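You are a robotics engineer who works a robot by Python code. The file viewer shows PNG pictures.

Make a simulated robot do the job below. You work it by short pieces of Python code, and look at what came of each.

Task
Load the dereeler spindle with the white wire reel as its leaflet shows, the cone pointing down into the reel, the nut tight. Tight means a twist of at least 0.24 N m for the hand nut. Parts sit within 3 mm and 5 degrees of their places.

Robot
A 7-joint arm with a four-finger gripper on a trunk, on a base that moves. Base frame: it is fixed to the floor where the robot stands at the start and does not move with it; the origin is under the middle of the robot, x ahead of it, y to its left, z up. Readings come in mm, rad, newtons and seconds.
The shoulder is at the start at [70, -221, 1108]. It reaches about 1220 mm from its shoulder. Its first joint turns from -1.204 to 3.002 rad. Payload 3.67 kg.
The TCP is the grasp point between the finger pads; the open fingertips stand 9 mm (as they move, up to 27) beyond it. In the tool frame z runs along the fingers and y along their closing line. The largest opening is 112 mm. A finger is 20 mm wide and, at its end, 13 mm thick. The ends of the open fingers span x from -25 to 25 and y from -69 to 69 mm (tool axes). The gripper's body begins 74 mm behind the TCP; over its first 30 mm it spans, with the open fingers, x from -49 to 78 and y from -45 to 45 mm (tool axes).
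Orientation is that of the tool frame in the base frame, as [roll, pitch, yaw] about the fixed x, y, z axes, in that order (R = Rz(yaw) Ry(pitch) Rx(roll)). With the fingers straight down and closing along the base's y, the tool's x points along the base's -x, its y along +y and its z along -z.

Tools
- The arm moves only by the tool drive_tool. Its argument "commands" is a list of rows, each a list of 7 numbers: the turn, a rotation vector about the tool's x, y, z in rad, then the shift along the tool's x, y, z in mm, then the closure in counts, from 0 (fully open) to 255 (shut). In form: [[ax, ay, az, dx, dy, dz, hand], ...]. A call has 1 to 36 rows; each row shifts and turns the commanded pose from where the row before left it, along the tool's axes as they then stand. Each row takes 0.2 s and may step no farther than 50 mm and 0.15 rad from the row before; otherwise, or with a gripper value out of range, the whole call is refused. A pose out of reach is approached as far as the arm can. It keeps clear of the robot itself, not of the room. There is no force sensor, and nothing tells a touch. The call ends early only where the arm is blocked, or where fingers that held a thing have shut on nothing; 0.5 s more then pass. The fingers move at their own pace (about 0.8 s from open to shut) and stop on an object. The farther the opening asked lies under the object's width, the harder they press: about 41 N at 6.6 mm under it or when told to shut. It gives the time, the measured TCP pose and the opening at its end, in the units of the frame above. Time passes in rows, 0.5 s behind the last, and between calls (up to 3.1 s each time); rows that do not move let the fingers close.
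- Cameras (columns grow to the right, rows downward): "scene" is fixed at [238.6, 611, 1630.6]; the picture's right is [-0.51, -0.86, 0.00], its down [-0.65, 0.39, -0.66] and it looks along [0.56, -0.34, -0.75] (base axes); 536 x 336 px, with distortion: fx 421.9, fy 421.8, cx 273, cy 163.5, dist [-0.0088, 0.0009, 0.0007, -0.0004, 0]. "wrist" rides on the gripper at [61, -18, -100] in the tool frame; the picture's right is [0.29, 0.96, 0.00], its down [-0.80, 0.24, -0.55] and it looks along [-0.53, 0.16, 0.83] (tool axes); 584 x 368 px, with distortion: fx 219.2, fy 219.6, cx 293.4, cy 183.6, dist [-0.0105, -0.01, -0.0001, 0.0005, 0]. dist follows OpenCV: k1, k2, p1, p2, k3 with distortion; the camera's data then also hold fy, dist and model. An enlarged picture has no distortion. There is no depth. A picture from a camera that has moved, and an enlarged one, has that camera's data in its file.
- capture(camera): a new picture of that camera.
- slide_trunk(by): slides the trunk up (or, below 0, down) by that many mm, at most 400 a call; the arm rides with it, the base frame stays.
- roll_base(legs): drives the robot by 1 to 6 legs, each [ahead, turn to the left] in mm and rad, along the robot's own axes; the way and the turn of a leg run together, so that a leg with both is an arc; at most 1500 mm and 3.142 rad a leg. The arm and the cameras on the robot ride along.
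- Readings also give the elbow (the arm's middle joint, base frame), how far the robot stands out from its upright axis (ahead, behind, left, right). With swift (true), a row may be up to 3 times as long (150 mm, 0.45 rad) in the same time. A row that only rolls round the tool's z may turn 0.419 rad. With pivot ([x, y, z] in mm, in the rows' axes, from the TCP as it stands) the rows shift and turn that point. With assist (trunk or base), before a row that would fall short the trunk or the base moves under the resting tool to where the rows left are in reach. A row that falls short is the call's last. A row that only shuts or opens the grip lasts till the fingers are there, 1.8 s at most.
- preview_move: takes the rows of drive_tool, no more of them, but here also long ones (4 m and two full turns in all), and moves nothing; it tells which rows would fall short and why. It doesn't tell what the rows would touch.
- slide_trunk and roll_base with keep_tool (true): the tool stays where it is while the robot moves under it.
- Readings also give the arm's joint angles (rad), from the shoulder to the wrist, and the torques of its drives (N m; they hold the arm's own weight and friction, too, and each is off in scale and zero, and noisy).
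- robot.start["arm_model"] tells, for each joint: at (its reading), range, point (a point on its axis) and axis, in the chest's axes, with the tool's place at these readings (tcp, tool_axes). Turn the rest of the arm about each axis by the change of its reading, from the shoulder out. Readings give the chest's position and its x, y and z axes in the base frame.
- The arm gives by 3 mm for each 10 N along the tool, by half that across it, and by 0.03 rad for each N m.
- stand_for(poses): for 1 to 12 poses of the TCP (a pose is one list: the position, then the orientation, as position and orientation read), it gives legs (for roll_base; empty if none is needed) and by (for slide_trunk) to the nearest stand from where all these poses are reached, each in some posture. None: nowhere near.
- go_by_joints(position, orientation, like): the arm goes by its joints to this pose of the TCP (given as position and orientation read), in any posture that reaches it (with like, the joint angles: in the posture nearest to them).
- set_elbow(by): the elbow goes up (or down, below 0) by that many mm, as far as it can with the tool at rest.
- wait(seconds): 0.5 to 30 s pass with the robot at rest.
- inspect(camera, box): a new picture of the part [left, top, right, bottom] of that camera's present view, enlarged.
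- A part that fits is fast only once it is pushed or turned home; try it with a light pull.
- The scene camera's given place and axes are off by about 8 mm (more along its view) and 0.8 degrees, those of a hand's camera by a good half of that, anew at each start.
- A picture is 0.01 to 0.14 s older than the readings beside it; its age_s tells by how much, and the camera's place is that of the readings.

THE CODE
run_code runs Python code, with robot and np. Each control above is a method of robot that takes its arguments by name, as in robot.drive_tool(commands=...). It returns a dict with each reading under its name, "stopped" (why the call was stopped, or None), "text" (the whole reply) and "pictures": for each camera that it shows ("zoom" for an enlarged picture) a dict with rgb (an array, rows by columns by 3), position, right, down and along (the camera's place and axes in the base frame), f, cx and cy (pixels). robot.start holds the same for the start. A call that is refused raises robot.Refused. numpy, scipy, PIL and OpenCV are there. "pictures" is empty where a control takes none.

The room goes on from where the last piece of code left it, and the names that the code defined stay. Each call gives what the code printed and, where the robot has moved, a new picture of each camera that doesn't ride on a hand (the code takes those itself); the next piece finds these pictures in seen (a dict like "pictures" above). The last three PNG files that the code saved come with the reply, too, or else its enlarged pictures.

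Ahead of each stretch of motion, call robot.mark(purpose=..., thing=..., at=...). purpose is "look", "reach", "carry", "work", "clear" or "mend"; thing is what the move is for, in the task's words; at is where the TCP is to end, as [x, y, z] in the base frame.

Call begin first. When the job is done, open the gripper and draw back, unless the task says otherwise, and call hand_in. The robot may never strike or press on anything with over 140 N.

Request:
begin()

```text
The code runs in /workdir/runs/start0.
t: 0.0
position: [699.8, -72.3, 1175.6]
orientation: [-3.14, 0.0, 3.141]
finger_gap: 112.1
joint angles: [2.812, -0.047, 0.248, 1.721, -0.04, -1.089, 0.267]
joint torques: [40.47, 5.33, -1.25, -12.84, -0.11, -0.03, 0.19]
elbow: [271.4, -187.3, 1591.0]
trunk travel left (down, up): [-556.0, 284.0]
robot x, y, heading: [5.2, -0.4, 0.001]
stands out: [759.0, 280.0, 300.0, 300.0]
chest position: [0.9, -1.2, 1107.8]
chest axes: [[1.0, 0.0, -0.0002], [0.0, 1.0, 0.0002], [0.0002, -0.0002, 1.0]]
at 0 s; pictures: scene
```

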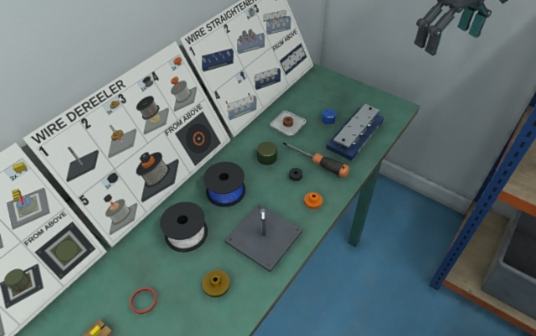

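```python
print(robot.start.keys())
print(robot.start['text'])
print(robot.start['arm_model'])
from PIL import Image
def sv(p,name):
    Image.fromarray(p['rgb']).save(name)
r=robot.inspect(camera='scene',box=[20,40,240,250])
p=r['pictures']['zoom']; print({k:v for k,v in p.items() if k!='rgb'}, p['rgb'].shape)
sv(p,'a.png')
r=robot.inspect(camera='scene',box=[150,130,370,310]); sv(r['pictures']['zoom'],'b.png')
r=robot.capture(camera='wrist'); sv(r['pictures']['wrist'],'c.png')
print(r['text'])
```

```text
dict_keys(['stopped', 'text', 't', 'position', 'orientation', 'finger_gap', 'joint angles', 'joint torques', 'elbow', 'trunk travel left (down, up)', 'robot x, y, heading', 'stands out', 'chest position', 'chest axes', 'pictures', 'arm_model'])
t: 0.0
position: [699.8, -72.3, 1175.6]
orientation: [-3.14, 0.0, 3.141]
finger_gap: 112.1
joint angles: [2.812, -0.047, 0.248, 1.721, -0.04, -1.089, 0.267]
joint torques: [40.47, 5.33, -1.25, -12.84, -0.11, -0.03, 0.19]
elbow: [271.4, -187.3, 1591.0]
trunk travel left (down, up): [-556.0, 284.0]
robot x, y, heading: [5.2, -0.4, 0.001]
stands out: [759.0, 280.0, 300.0, 300.0]
chest position: [0.9, -1.2, 1107.8]
chest axes: [[1.0, 0.0, -0.0002], [0.0, 1.0, 0.0002], [0.0002, -0.0002, 1.0]]
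{'at': [2.8112, -0.04712, 0.24749, 1.72159, -0.04084, -1.08856, 0.26791], 'range': [[-1.15192, 2.96706], [-0.40143, 2.56563], [-2.56563, 2.56563], [0.03491, 2.51327], [-2.86234, 2.86234], [-2.00713, 2.00713], [-3.00197, 3.00197]], 'point': [[69.8, -135.9, 0.1], [69.8, -221.3, 0.1], [120.4, -213.9, 147.5], [271.6, -187.7, 479.6], [419.6, -148.6, 440.8], [698.5, -72.0, 289.4], [698.5, -72.0, 234.4]], 'axis': [[0.0, -1.0, 0.0002], [0.946, -0.0001, -0.3242], [0.3239, 0.0473, 0.9449], [-0.2465, 0.9685, 0.036], [0.8544, 0.2347, -0.4636], [0.2649, -0.9643, 0.0002], [0.0003, -0.0001, -1.0]], 'slides': [False, False, False, False, False, False, False], 'tcp': [698.5, -72.0, 67.9], 'tool_axes': [[-1.0, -0.0002, -0.0003], [-0.0002, 1.0, -0.0001], [0.0003, -0.0001, -1.0]]}
{'position': array([ 238.6,  611. , 1630.6]), 'right': array([-0.5146, -0.8574,  0.    ]), 'down': array([-0.647 ,  0.3884, -0.6562]), 'along': array([ 0.5626, -0.3377, -0.7546]), 'f': 664.3, 'cx': 444.1, 'cy': 195.3, 'age_s': 0.092} (332, 536, 3)
taken
at 0 s; pictures: a.png, b.png, c.png
```

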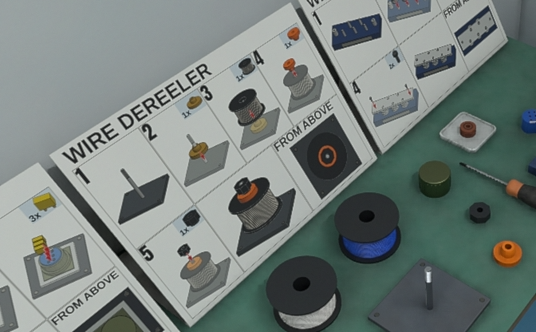

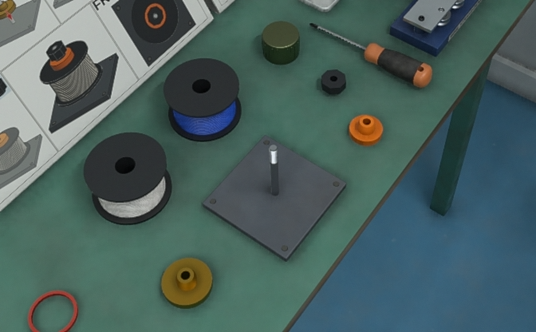

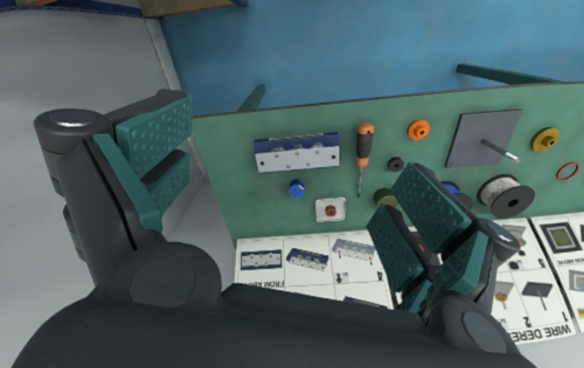

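```python
def zm(cam,box,name,k=2):
    r=robot.inspect(camera=cam,box=box); p=r['pictures']['zoom']
    im=Image.fromarray(p['rgb']); im=im.resize((im.width*k,im.height*k),Image.BICUBIC); im.save(name)
    return p
p=zm('scene',[50,95,160,185],'a.png')
p=zm('scene',[125,55,225,135],'b.png')
p=zm('scene',[80,140,200,245],'c.png')
```

```text
at 0 s; pictures: a.png, b.png, c.png
```

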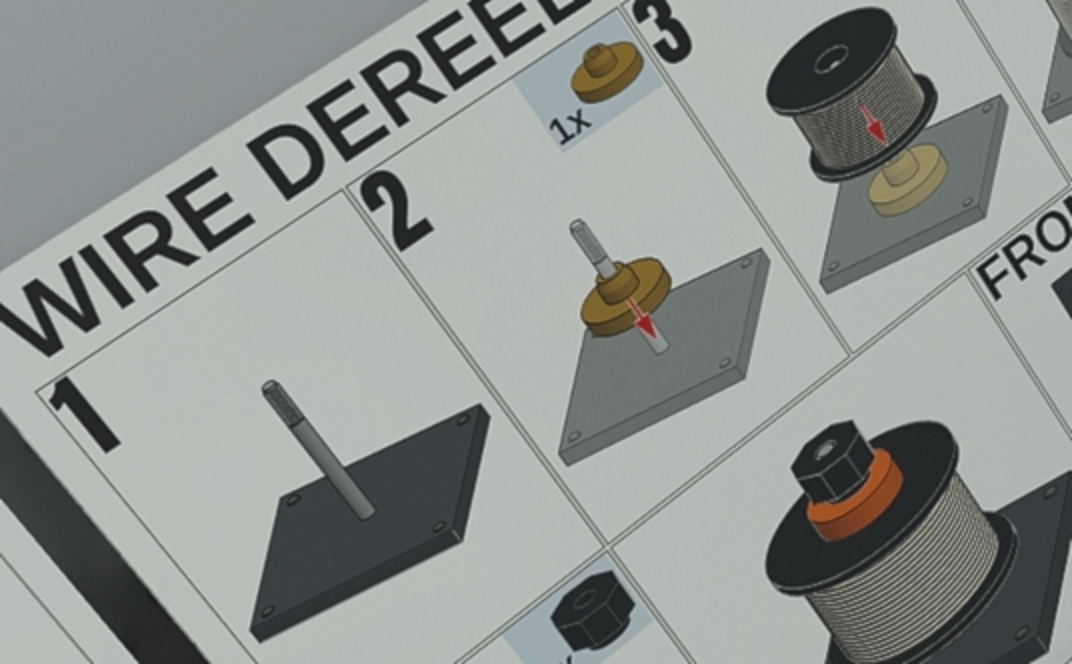

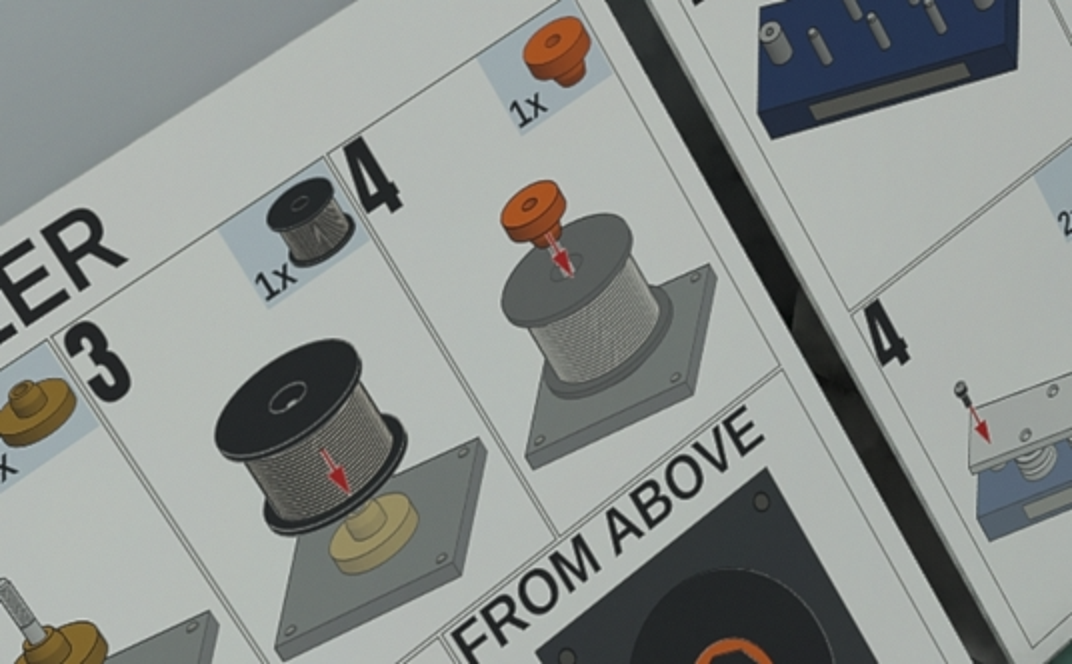

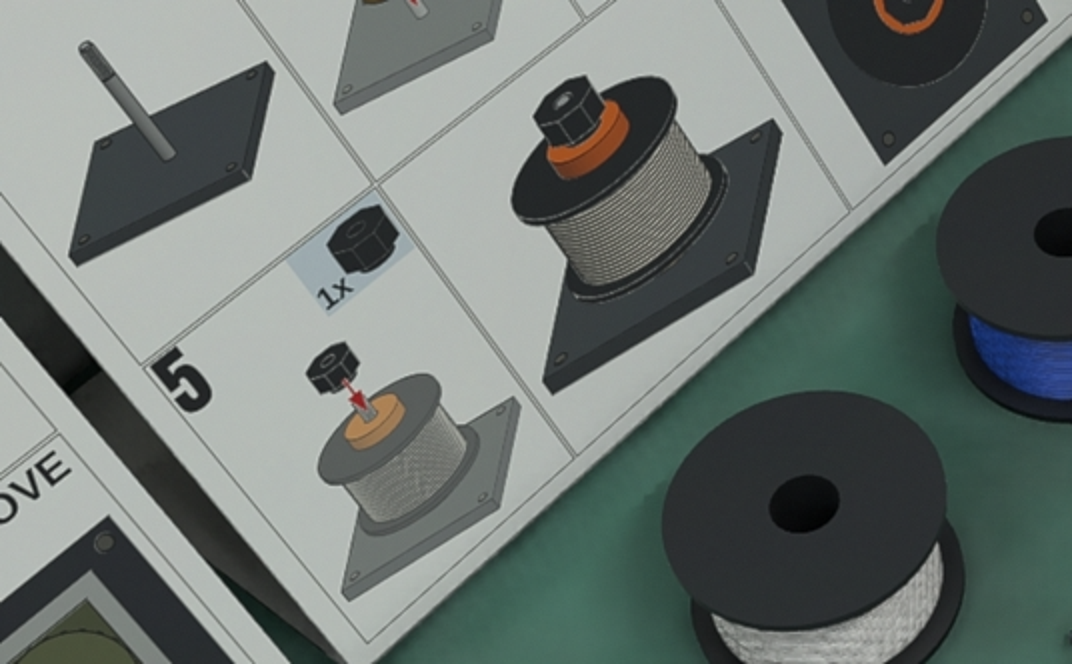

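```python
p1=zm('scene',[262,160,351,216],'a.png')
p2=zm('scene',[205,198,320,272],'b.png')
p3=zm('scene',[170,255,259,311],'c.png')
```

```text
at 0 s; pictures: a.png, b.png, c.png
```

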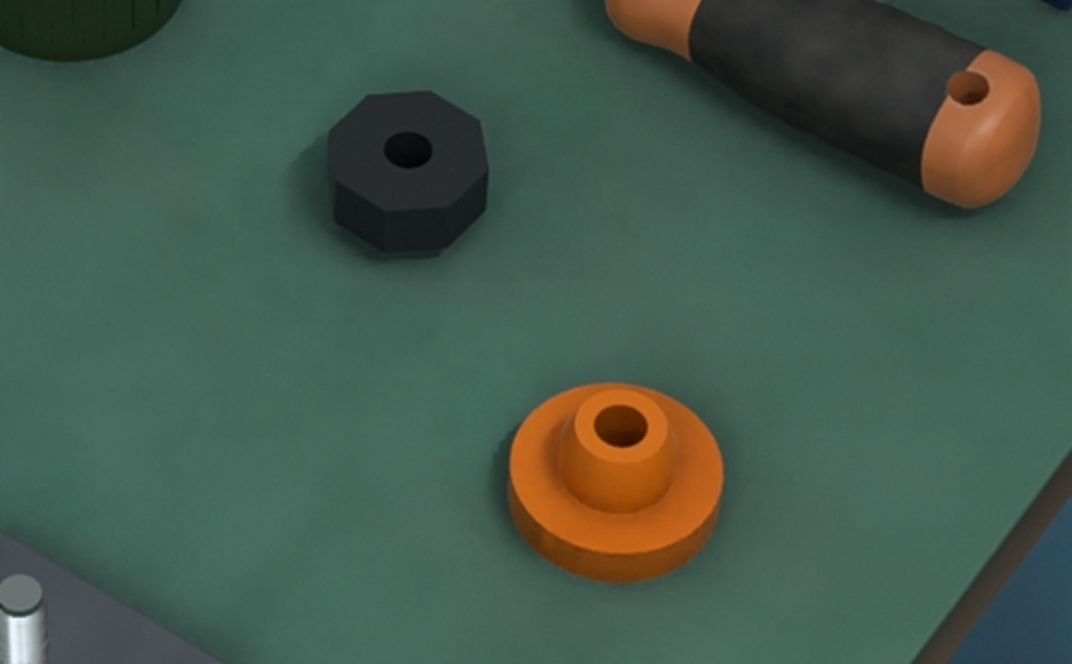

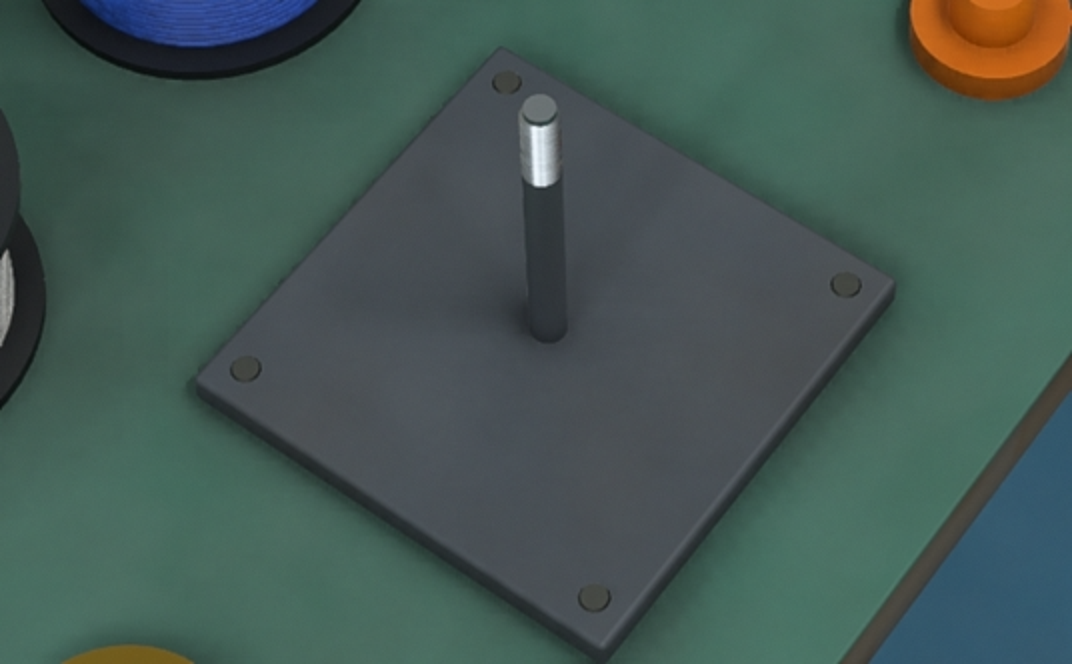

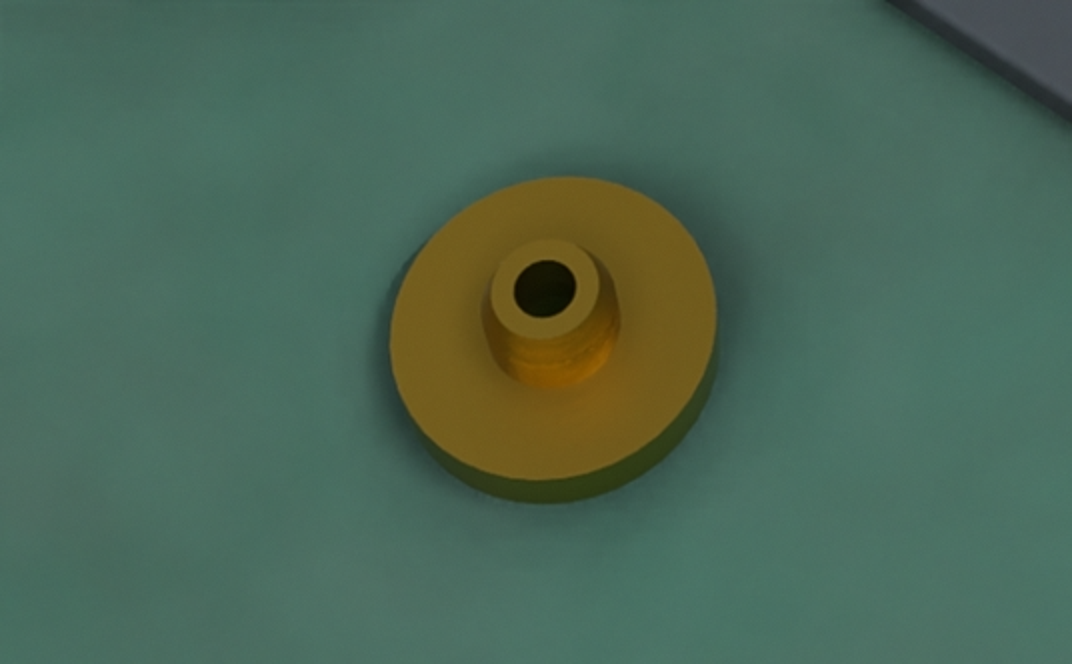

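```python
w1=zm('wrist',[370,112,467,174],'a.png')
w2=zm('wrist',[435,102,565,182],'b.png')
w3=zm('wrist',[455,163,552,225],'c.png')
for w in (w1,w2,w3): print({k:v for k,v in w.items() if k!='rgb'}, w['rgb'].shape)
```

```text
{'position': array([ 637.3,  -91.1, 1276.4]), 'right': array([-2.889e-01,  9.573e-01,  1.000e-04]), 'down': array([0.7974, 0.2406, 0.5536]), 'along': array([ 0.5299,  0.16  , -0.8329]), 'f': 1293.2, 'cx': -452.6, 'cy': 427.9, 'age_s': 0.047} (372, 584, 3)
{'position': array([ 637.3,  -91.1, 1276.4]), 'right': array([-2.889e-01,  9.573e-01,  1.000e-04]), 'down': array([0.7974, 0.2406, 0.5536]), 'along': array([ 0.5299,  0.16  , -0.8329]), 'f': 888.1, 'cx': -577.0, 'cy': 363.5, 'age_s': 0.047} (372, 584, 3)
{'position': array([ 637.3,  -91.1, 1276.4]), 'right': array([-2.889e-01,  9.573e-01,  1.000e-04]), 'down': array([0.7974, 0.2406, 0.5536]), 'along': array([ 0.5299,  0.16  , -0.8329]), 'f': 1207.4, 'cx': -897.4, 'cy': 126.2, 'age_s': 0.047} (372, 584, 3)
at 0 s; pictures: a.png, b.png, c.png
```

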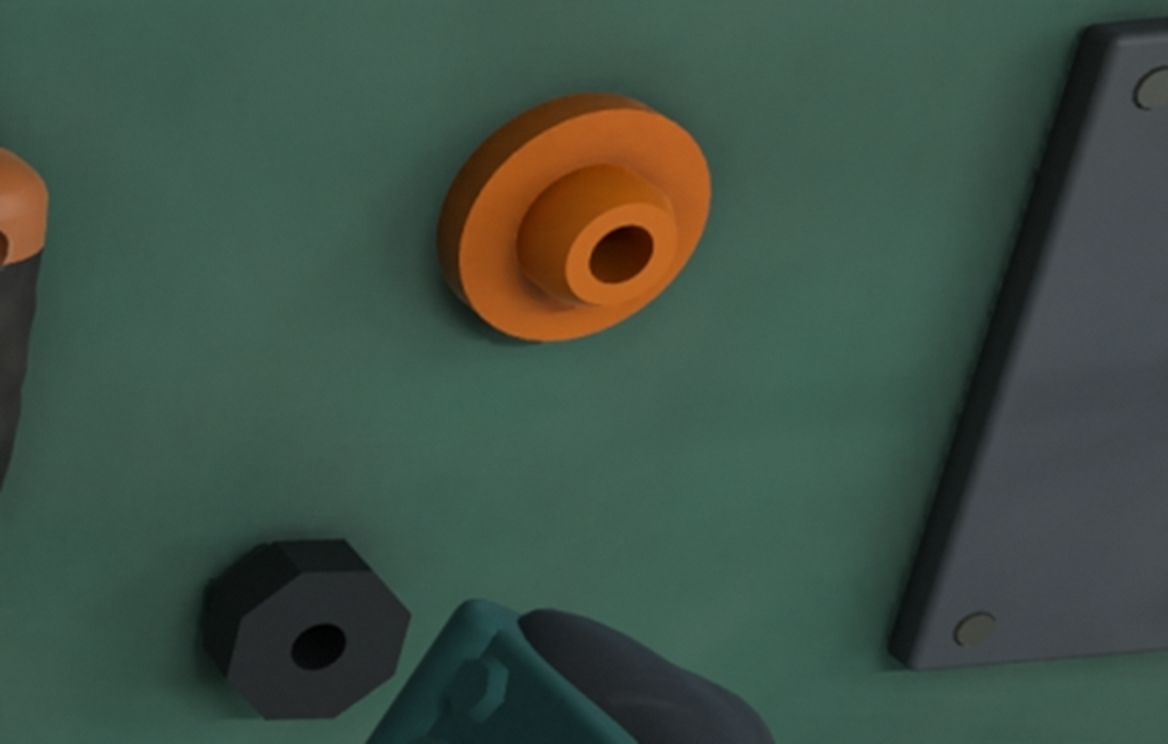

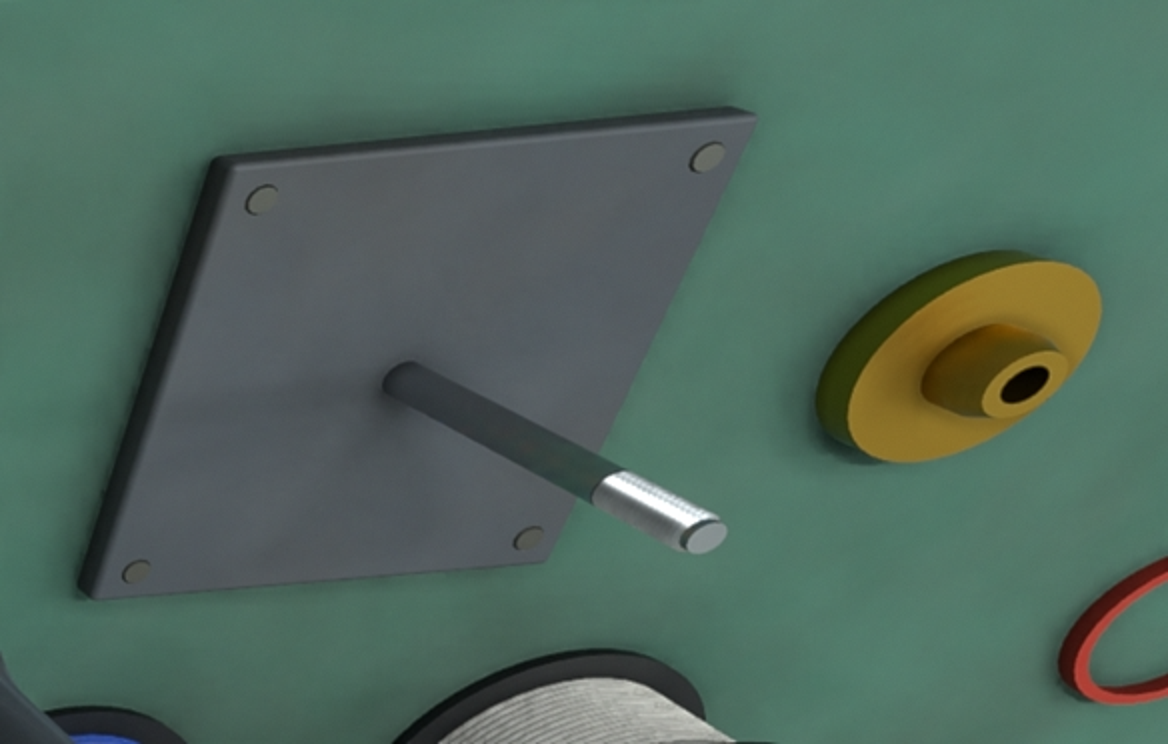

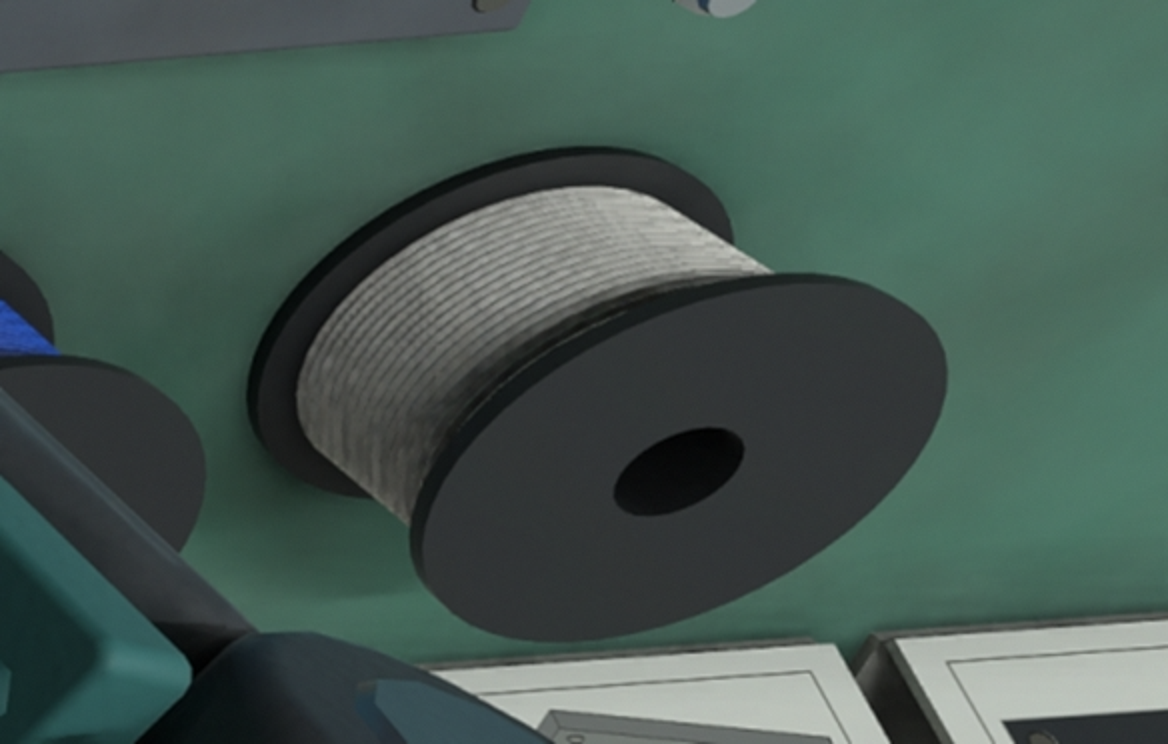

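```python
from scipy.spatial.transform import Rotation as Rot
from scipy.optimize import least_squares
import cv2
np.set_printoptions(precision=2,suppress=True)
def ray(p,u,v,k=2):
    u=(u+.5)/k-.5; v=(v+.5)/k-.5
    d=p['along']+p['right']*(u-p['cx'])/p['f']+p['down']*(v-p['cy'])/p.get('fy',p['f'])
    return np.array(p['position'],float),d/np.linalg.norm(d)
def tri(*rs):
    A=np.zeros((3,3));b=np.zeros(3)
    for o,d in rs:
        M=np.eye(3)-np.outer(d,d);A+=M;b+=M@o
    x=np.linalg.solve(A,b)
    return x,[round(float(np.linalg.norm(np.cross(x-o,d))),2) for o,d in rs]
def onz(r,z):
    o,d=r; return o+d*(z-o[2])/d[2]
def proj(p,X,k=2):
    X=np.atleast_2d(X)-p['position']; z=X@p['along']
    u=p['cx']+p['f']*(X@p['right'])/z; v=p['cy']+p.get('fy',p['f'])*(X@p['down'])/z
    return np.c_[(u+.5)*k-.5,(v+.5)*k-.5]
print('nut',tri(ray(p1,408,150),ray(w1,319,647)))
print('cone',tri(ray(p1,621,426),ray(w1,621,254)))
print('sp top',tri(ray(p2,539,108),ray(w2,706,537)))
print('disc',tri(ray(p3,545,289),ray(w2,1024,384)))
for a,b in [((506,82),(137,572)),((846,284),(262,200)),((594,597),(708,157)),((246,368),(529,538))]:
    print('screw',tri(ray(p2,*a),ray(w2,*b)))
p4=zm('scene',[140,197,229,253],'a.png')
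r=robot.capture(camera='scene'); s0=r['pictures']['scene']; print({k:v for k,v in s0.items() if k!='rgb'})
Image.fromarray(s0['rgb']).resize((1608,1008),Image.BICUBIC).save('b.png')
g=zm('scene',[400,0,500,62],'c.png')
```

```text
nut (array([799.78, 214.08, 817.92]), [8.95, 8.95])
cone (array([711.9 , 220.04, 822.75]), [7.77, 7.77])
sp top (array([688.31, 372.11, 907.52]), [8.22, 8.22])
disc (array([639.4 , 515.57, 827.92]), [9.22, 9.22])
screw (array([760.17, 343.37, 810.97]), [9.37, 9.37])
screw (array([659.46, 301.37, 811.22]), [7.87, 7.87])
screw (array([616.8 , 401.12, 813.29]), [8.17, 8.17])
screw (array([717.2 , 442.74, 812.89]), [9.55, 9.55])
{'position': array([ 238.6,  611. , 1630.6]), 'right': array([-0.51, -0.86,  0.  ]), 'down': array([-0.65,  0.39, -0.66]), 'along': array([ 0.56, -0.34, -0.75]), 'f': 421.9, 'cx': 273.0, 'cy': 163.5, 'fy': 421.8, 'dist': array([-0.01,  0.  ,  0.  , -0.  ,  0.  ]), 'model': 'radial', 'age_s': 0.092}
at 0 s; pictures: a.png, b.png, c.png
```

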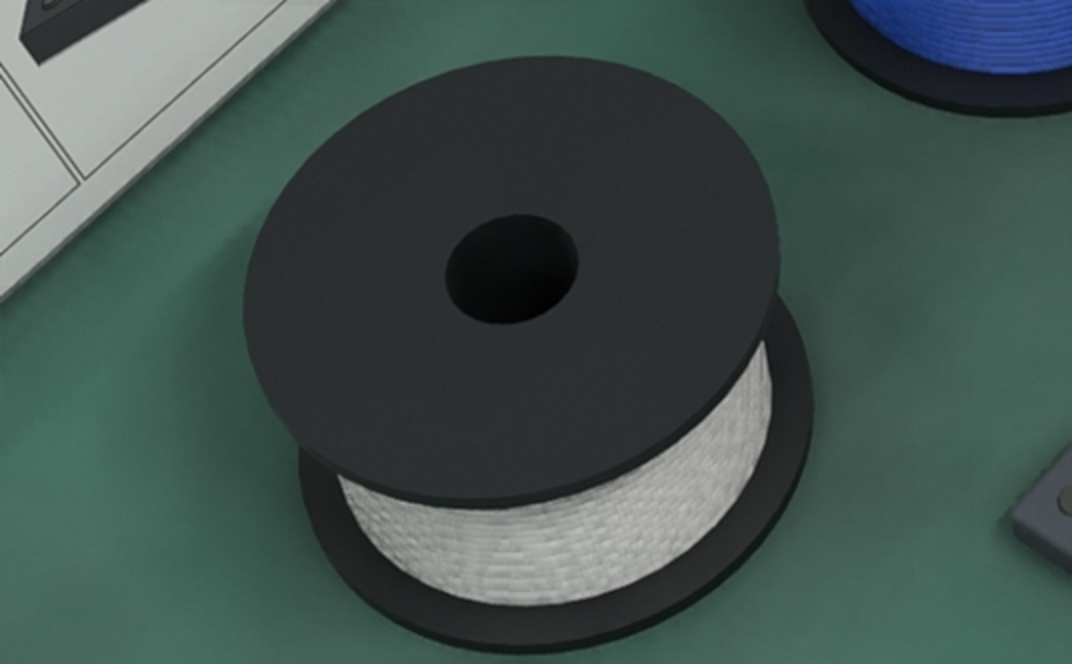

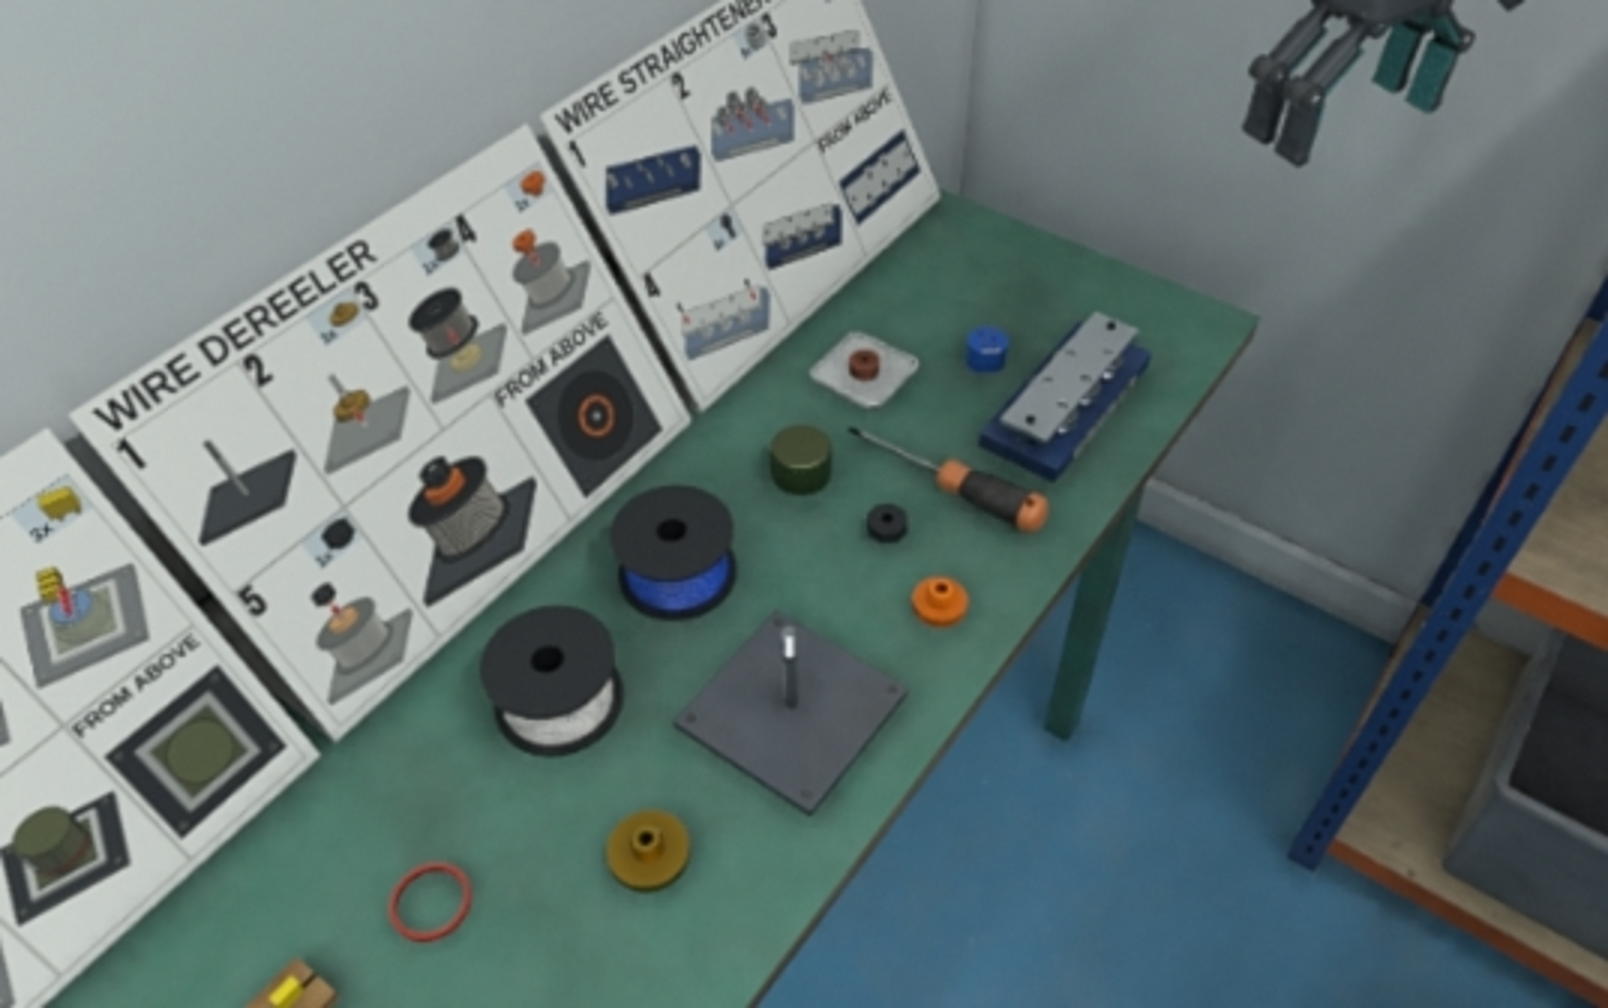

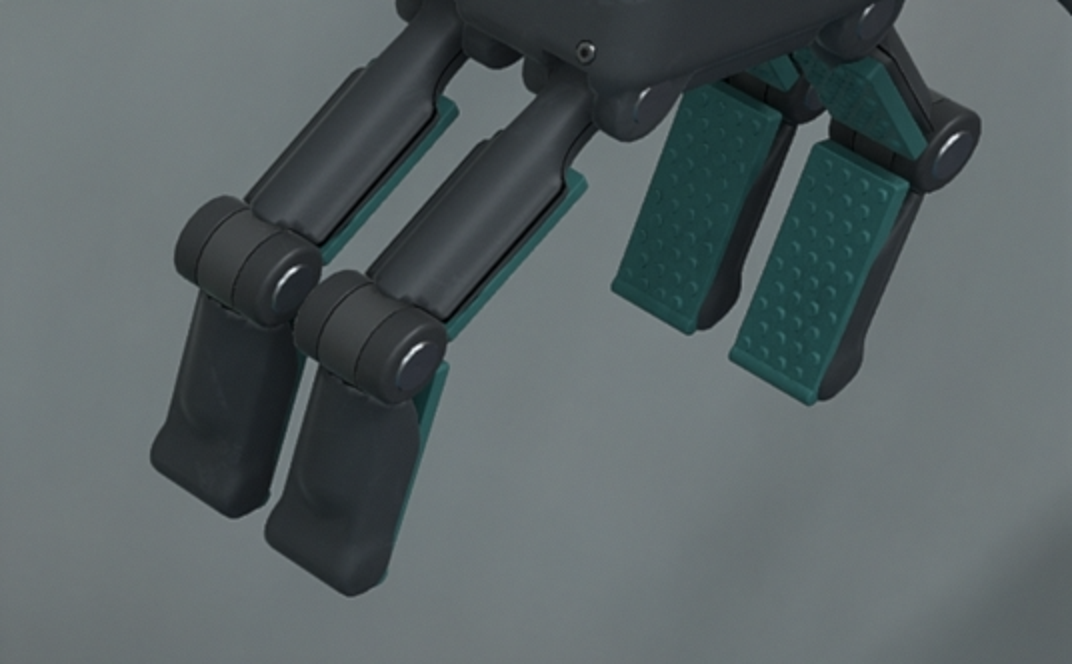

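```python
print('reel',tri(ray(p4,512,269),ray(w3,679,472)))
# table edge
e1=onz(ray(s0,1255,318,3),800); e2=onz(ray(s0,748,1005,3),800); print(e1,e2, np.degrees(np.arctan2(*(e2-e1)[[0,1]])))
for nm,uv,z in [('leaf bottom l',(338,742),800),('leaf bottom r',(690,420),800),('blue',(671,530),856),('green',(801,447),830),('sd butt',(1033,510),812),('sd tip',(850,431),803),('ring',(430,901),803),('block',(1057,478),800)]:
    print(nm,onz(ray(s0,*uv,3),z))
f1=zm('wrist',[100,80,260,230],'a.png')
f2=zm('wrist',[350,150,520,300],'b.png')
r=robot.capture(camera='wrist'); print(r.keys()); print({k:v for k,v in r['pictures']['wrist'].items() if k!='rgb'})
wf0=r['pictures']['wrist']
Image.fromarray(wf0['rgb']).resize((1752,1104),Image.BICUBIC).save('c.png')
print(robot.start['orientation'],robot.start['position'])
print(robot.stand_for(poses=[[639,515,830,3.14,0,3.14+.4],[825,485,870,3.14,0,3.14+.4],[825,485,1000,3.14,0,3.14+.4],[688,372,1000,3.14,0,3.14+.4]]))
```

```text
reel (array([789.6 , 518.58, 858.83]), [10.79, 10.79])
[ 831.53 -245.84  800.  ] [506.54 504.16 800.  ] -23.428173076608182
leaf bottom l [830.67 672.7  800.  ]
leaf bottom r [993.37 296.62 800.  ]
blue [842.12 386.04 856.  ]
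green [887.68 240.55 830.  ]
sd butt [738.36 100.78 812.  ]
sd tip [903.83 180.06 803.  ]
ring [676.63 655.66 803.  ]
block [764.27  52.83 800.  ]
dict_keys(['stopped', 'text', 'taken', 'pictures'])
{'position': array([ 637.3,  -91.1, 1276.4]), 'right': array([-0.29,  0.96,  0.  ]), 'down': array([0.8 , 0.24, 0.55]), 'along': array([ 0.53,  0.16, -0.83]), 'f': 219.2, 'cx': 293.4, 'cy': 183.6, 'fy': 219.6, 'dist': array([-0.01, -0.01, -0.  ,  0.  ,  0.  ]), 'model': 'radial', 'age_s': 0.047}
[-3.14, 0.0, 3.141] [699.8, -72.3, 1175.6]
{'stopped': None, 'text': 'legs: [[0.0, 0.785], [212.1, 0.0], [0.0, -0.524]]\nby: 0.0', 'legs': [[0.0, 0.785], [212.1, 0.0], [0.0, -0.524]], 'by': 0.0, 'pictures': {}}
at 0 s; pictures: scene, a.png, b.png, c.png
```

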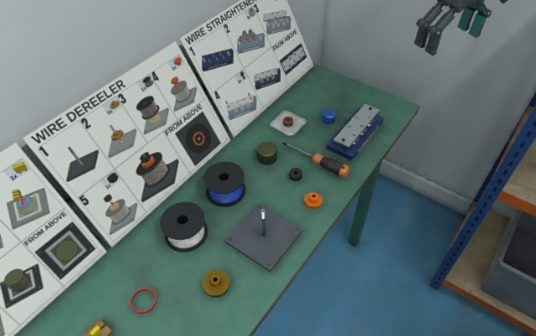

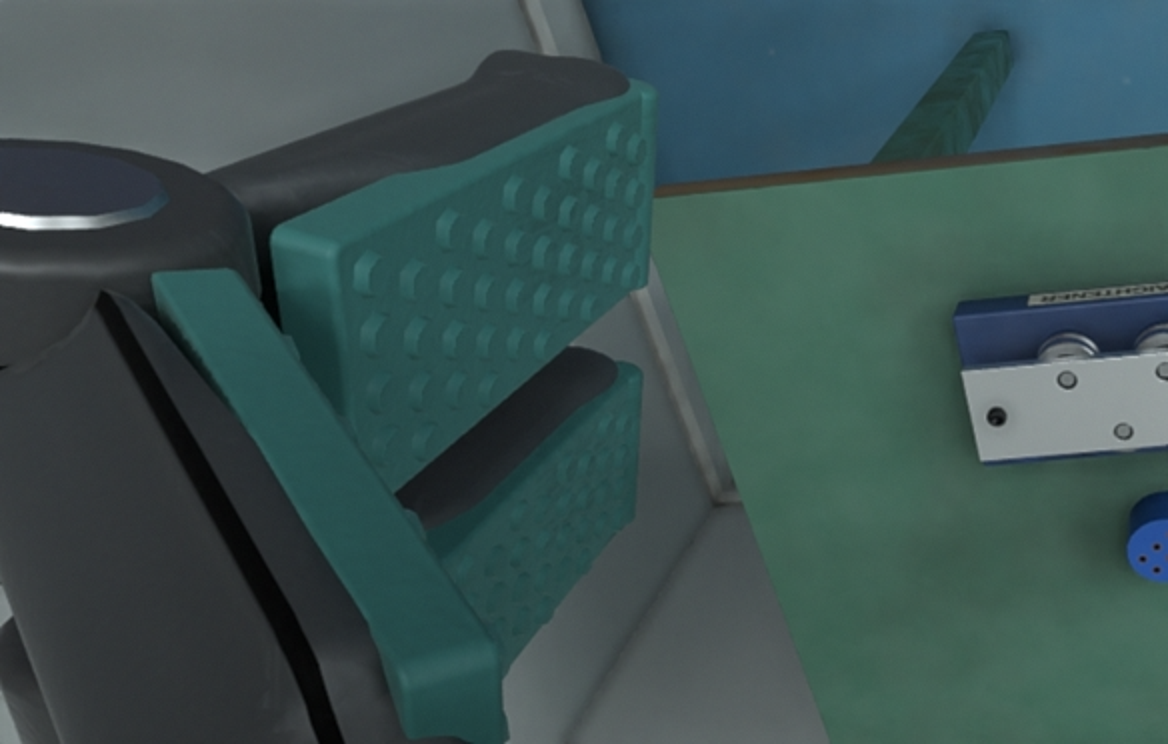

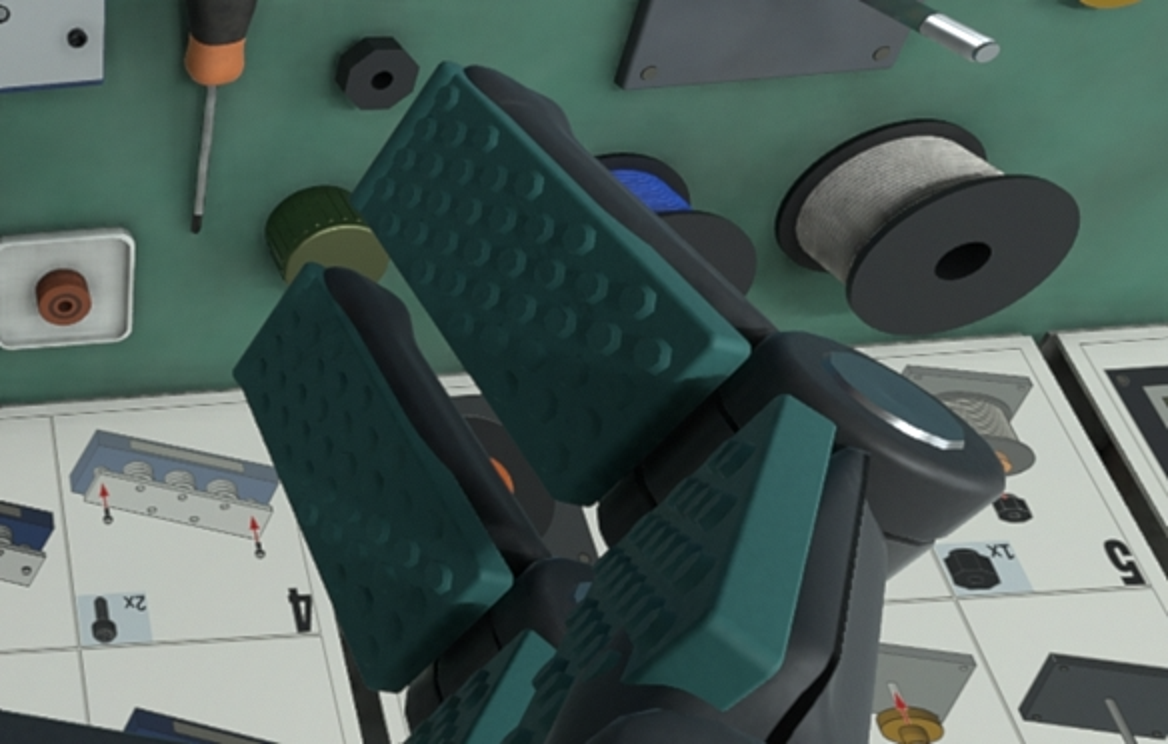

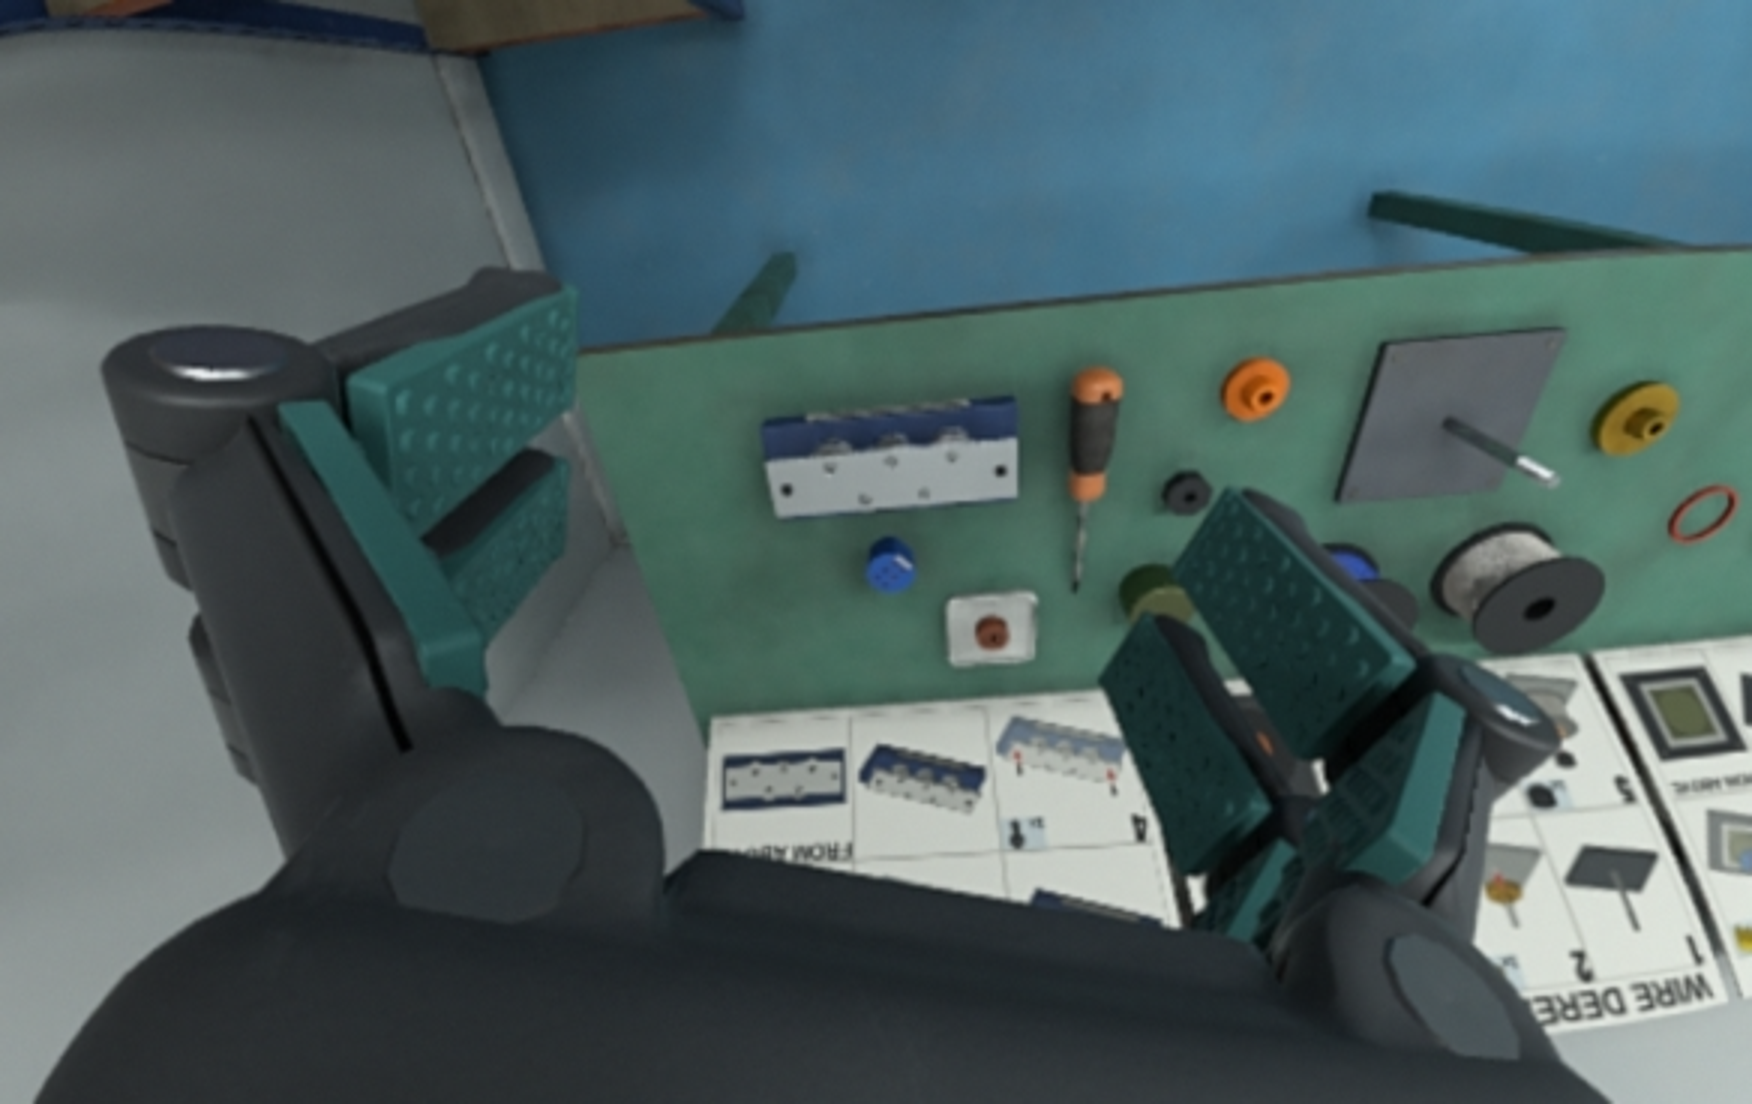

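```python
lib = r'''
import numpy as np, cv2
from PIL import Image, ImageDraw
from scipy.spatial.transform import Rotation as Rot
from scipy.optimize import least_squares
from scipy.ndimage import map_coordinates, gaussian_filter
def camR(p):
    R=np.c_[p['right'],p['down'],p['along']]; U,_,V=np.linalg.svd(R); return U@V
def RPY(o): return Rot.from_euler('xyz',o).as_matrix()
def RV(v): return Rot.from_rotvec(v).as_matrix()
'''
exec(lib)
for p in (p1,p2,p3,p4,g,s0): p['cam']='scene'; p['st']=0; p['R']=camR(p)
for p in (w1,w2,w3,f1,f2,wf0): p['cam']='wrist'; p['st']=0; p['R']=camR(p)
R0=RPY(robot.start['orientation']); P0=np.array(robot.start['position'])
np.set_printoptions(precision=4)
print(R0.T@w1['R'], R0.T@(w1['position']-P0))
np.set_printoptions(precision=2)
# nominal mount
Mt=np.array([61.,-18,-100]); MR=R0.T@w1['R']
def toolray(p,u,v,k=2):
    o,d=ray(p,u,v,k); return Mt, MR@p['R'].T@d
fo=[(f1,655,88),(f1,647,287),(f1,641,370),(f1,634,517),(f2,443,62),(f2,352,203),(f2,307,264),(f2,234,374)]
for p,u,v in fo: print(onz(toolray(p,u,v),9))
for uv in [(611,288),(693,333),(729,358),(812,403)]: print(R0.T@(onz(ray(g,*uv),P0[2]-9)-P0))
```

```text
[[ 0.2895 -0.7972 -0.5298]
 [ 0.9572  0.2402  0.1616]
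 [-0.0016 -0.5539  0.8326]] [  62.4888  -18.9976 -100.7699]
[ 25.45 -56.89   9.  ]
[  4.31 -56.8    9.  ]
[ -6.01 -57.05   9.  ]
[-26.78 -57.12   9.  ]
[24.35 61.43  9.  ]
[ 3.35 61.89  9.  ]
[-7.19 61.39  9.  ]
[-28.21  61.52   9.  ]
[ -8.57 -36.68   9.06]
[ 10.63 -38.03   9.06]
[ 20.18 -37.21   9.06]
[ 38.79 -38.68   9.06]
at 0 s; pictures: none, as the robot has not moved
```

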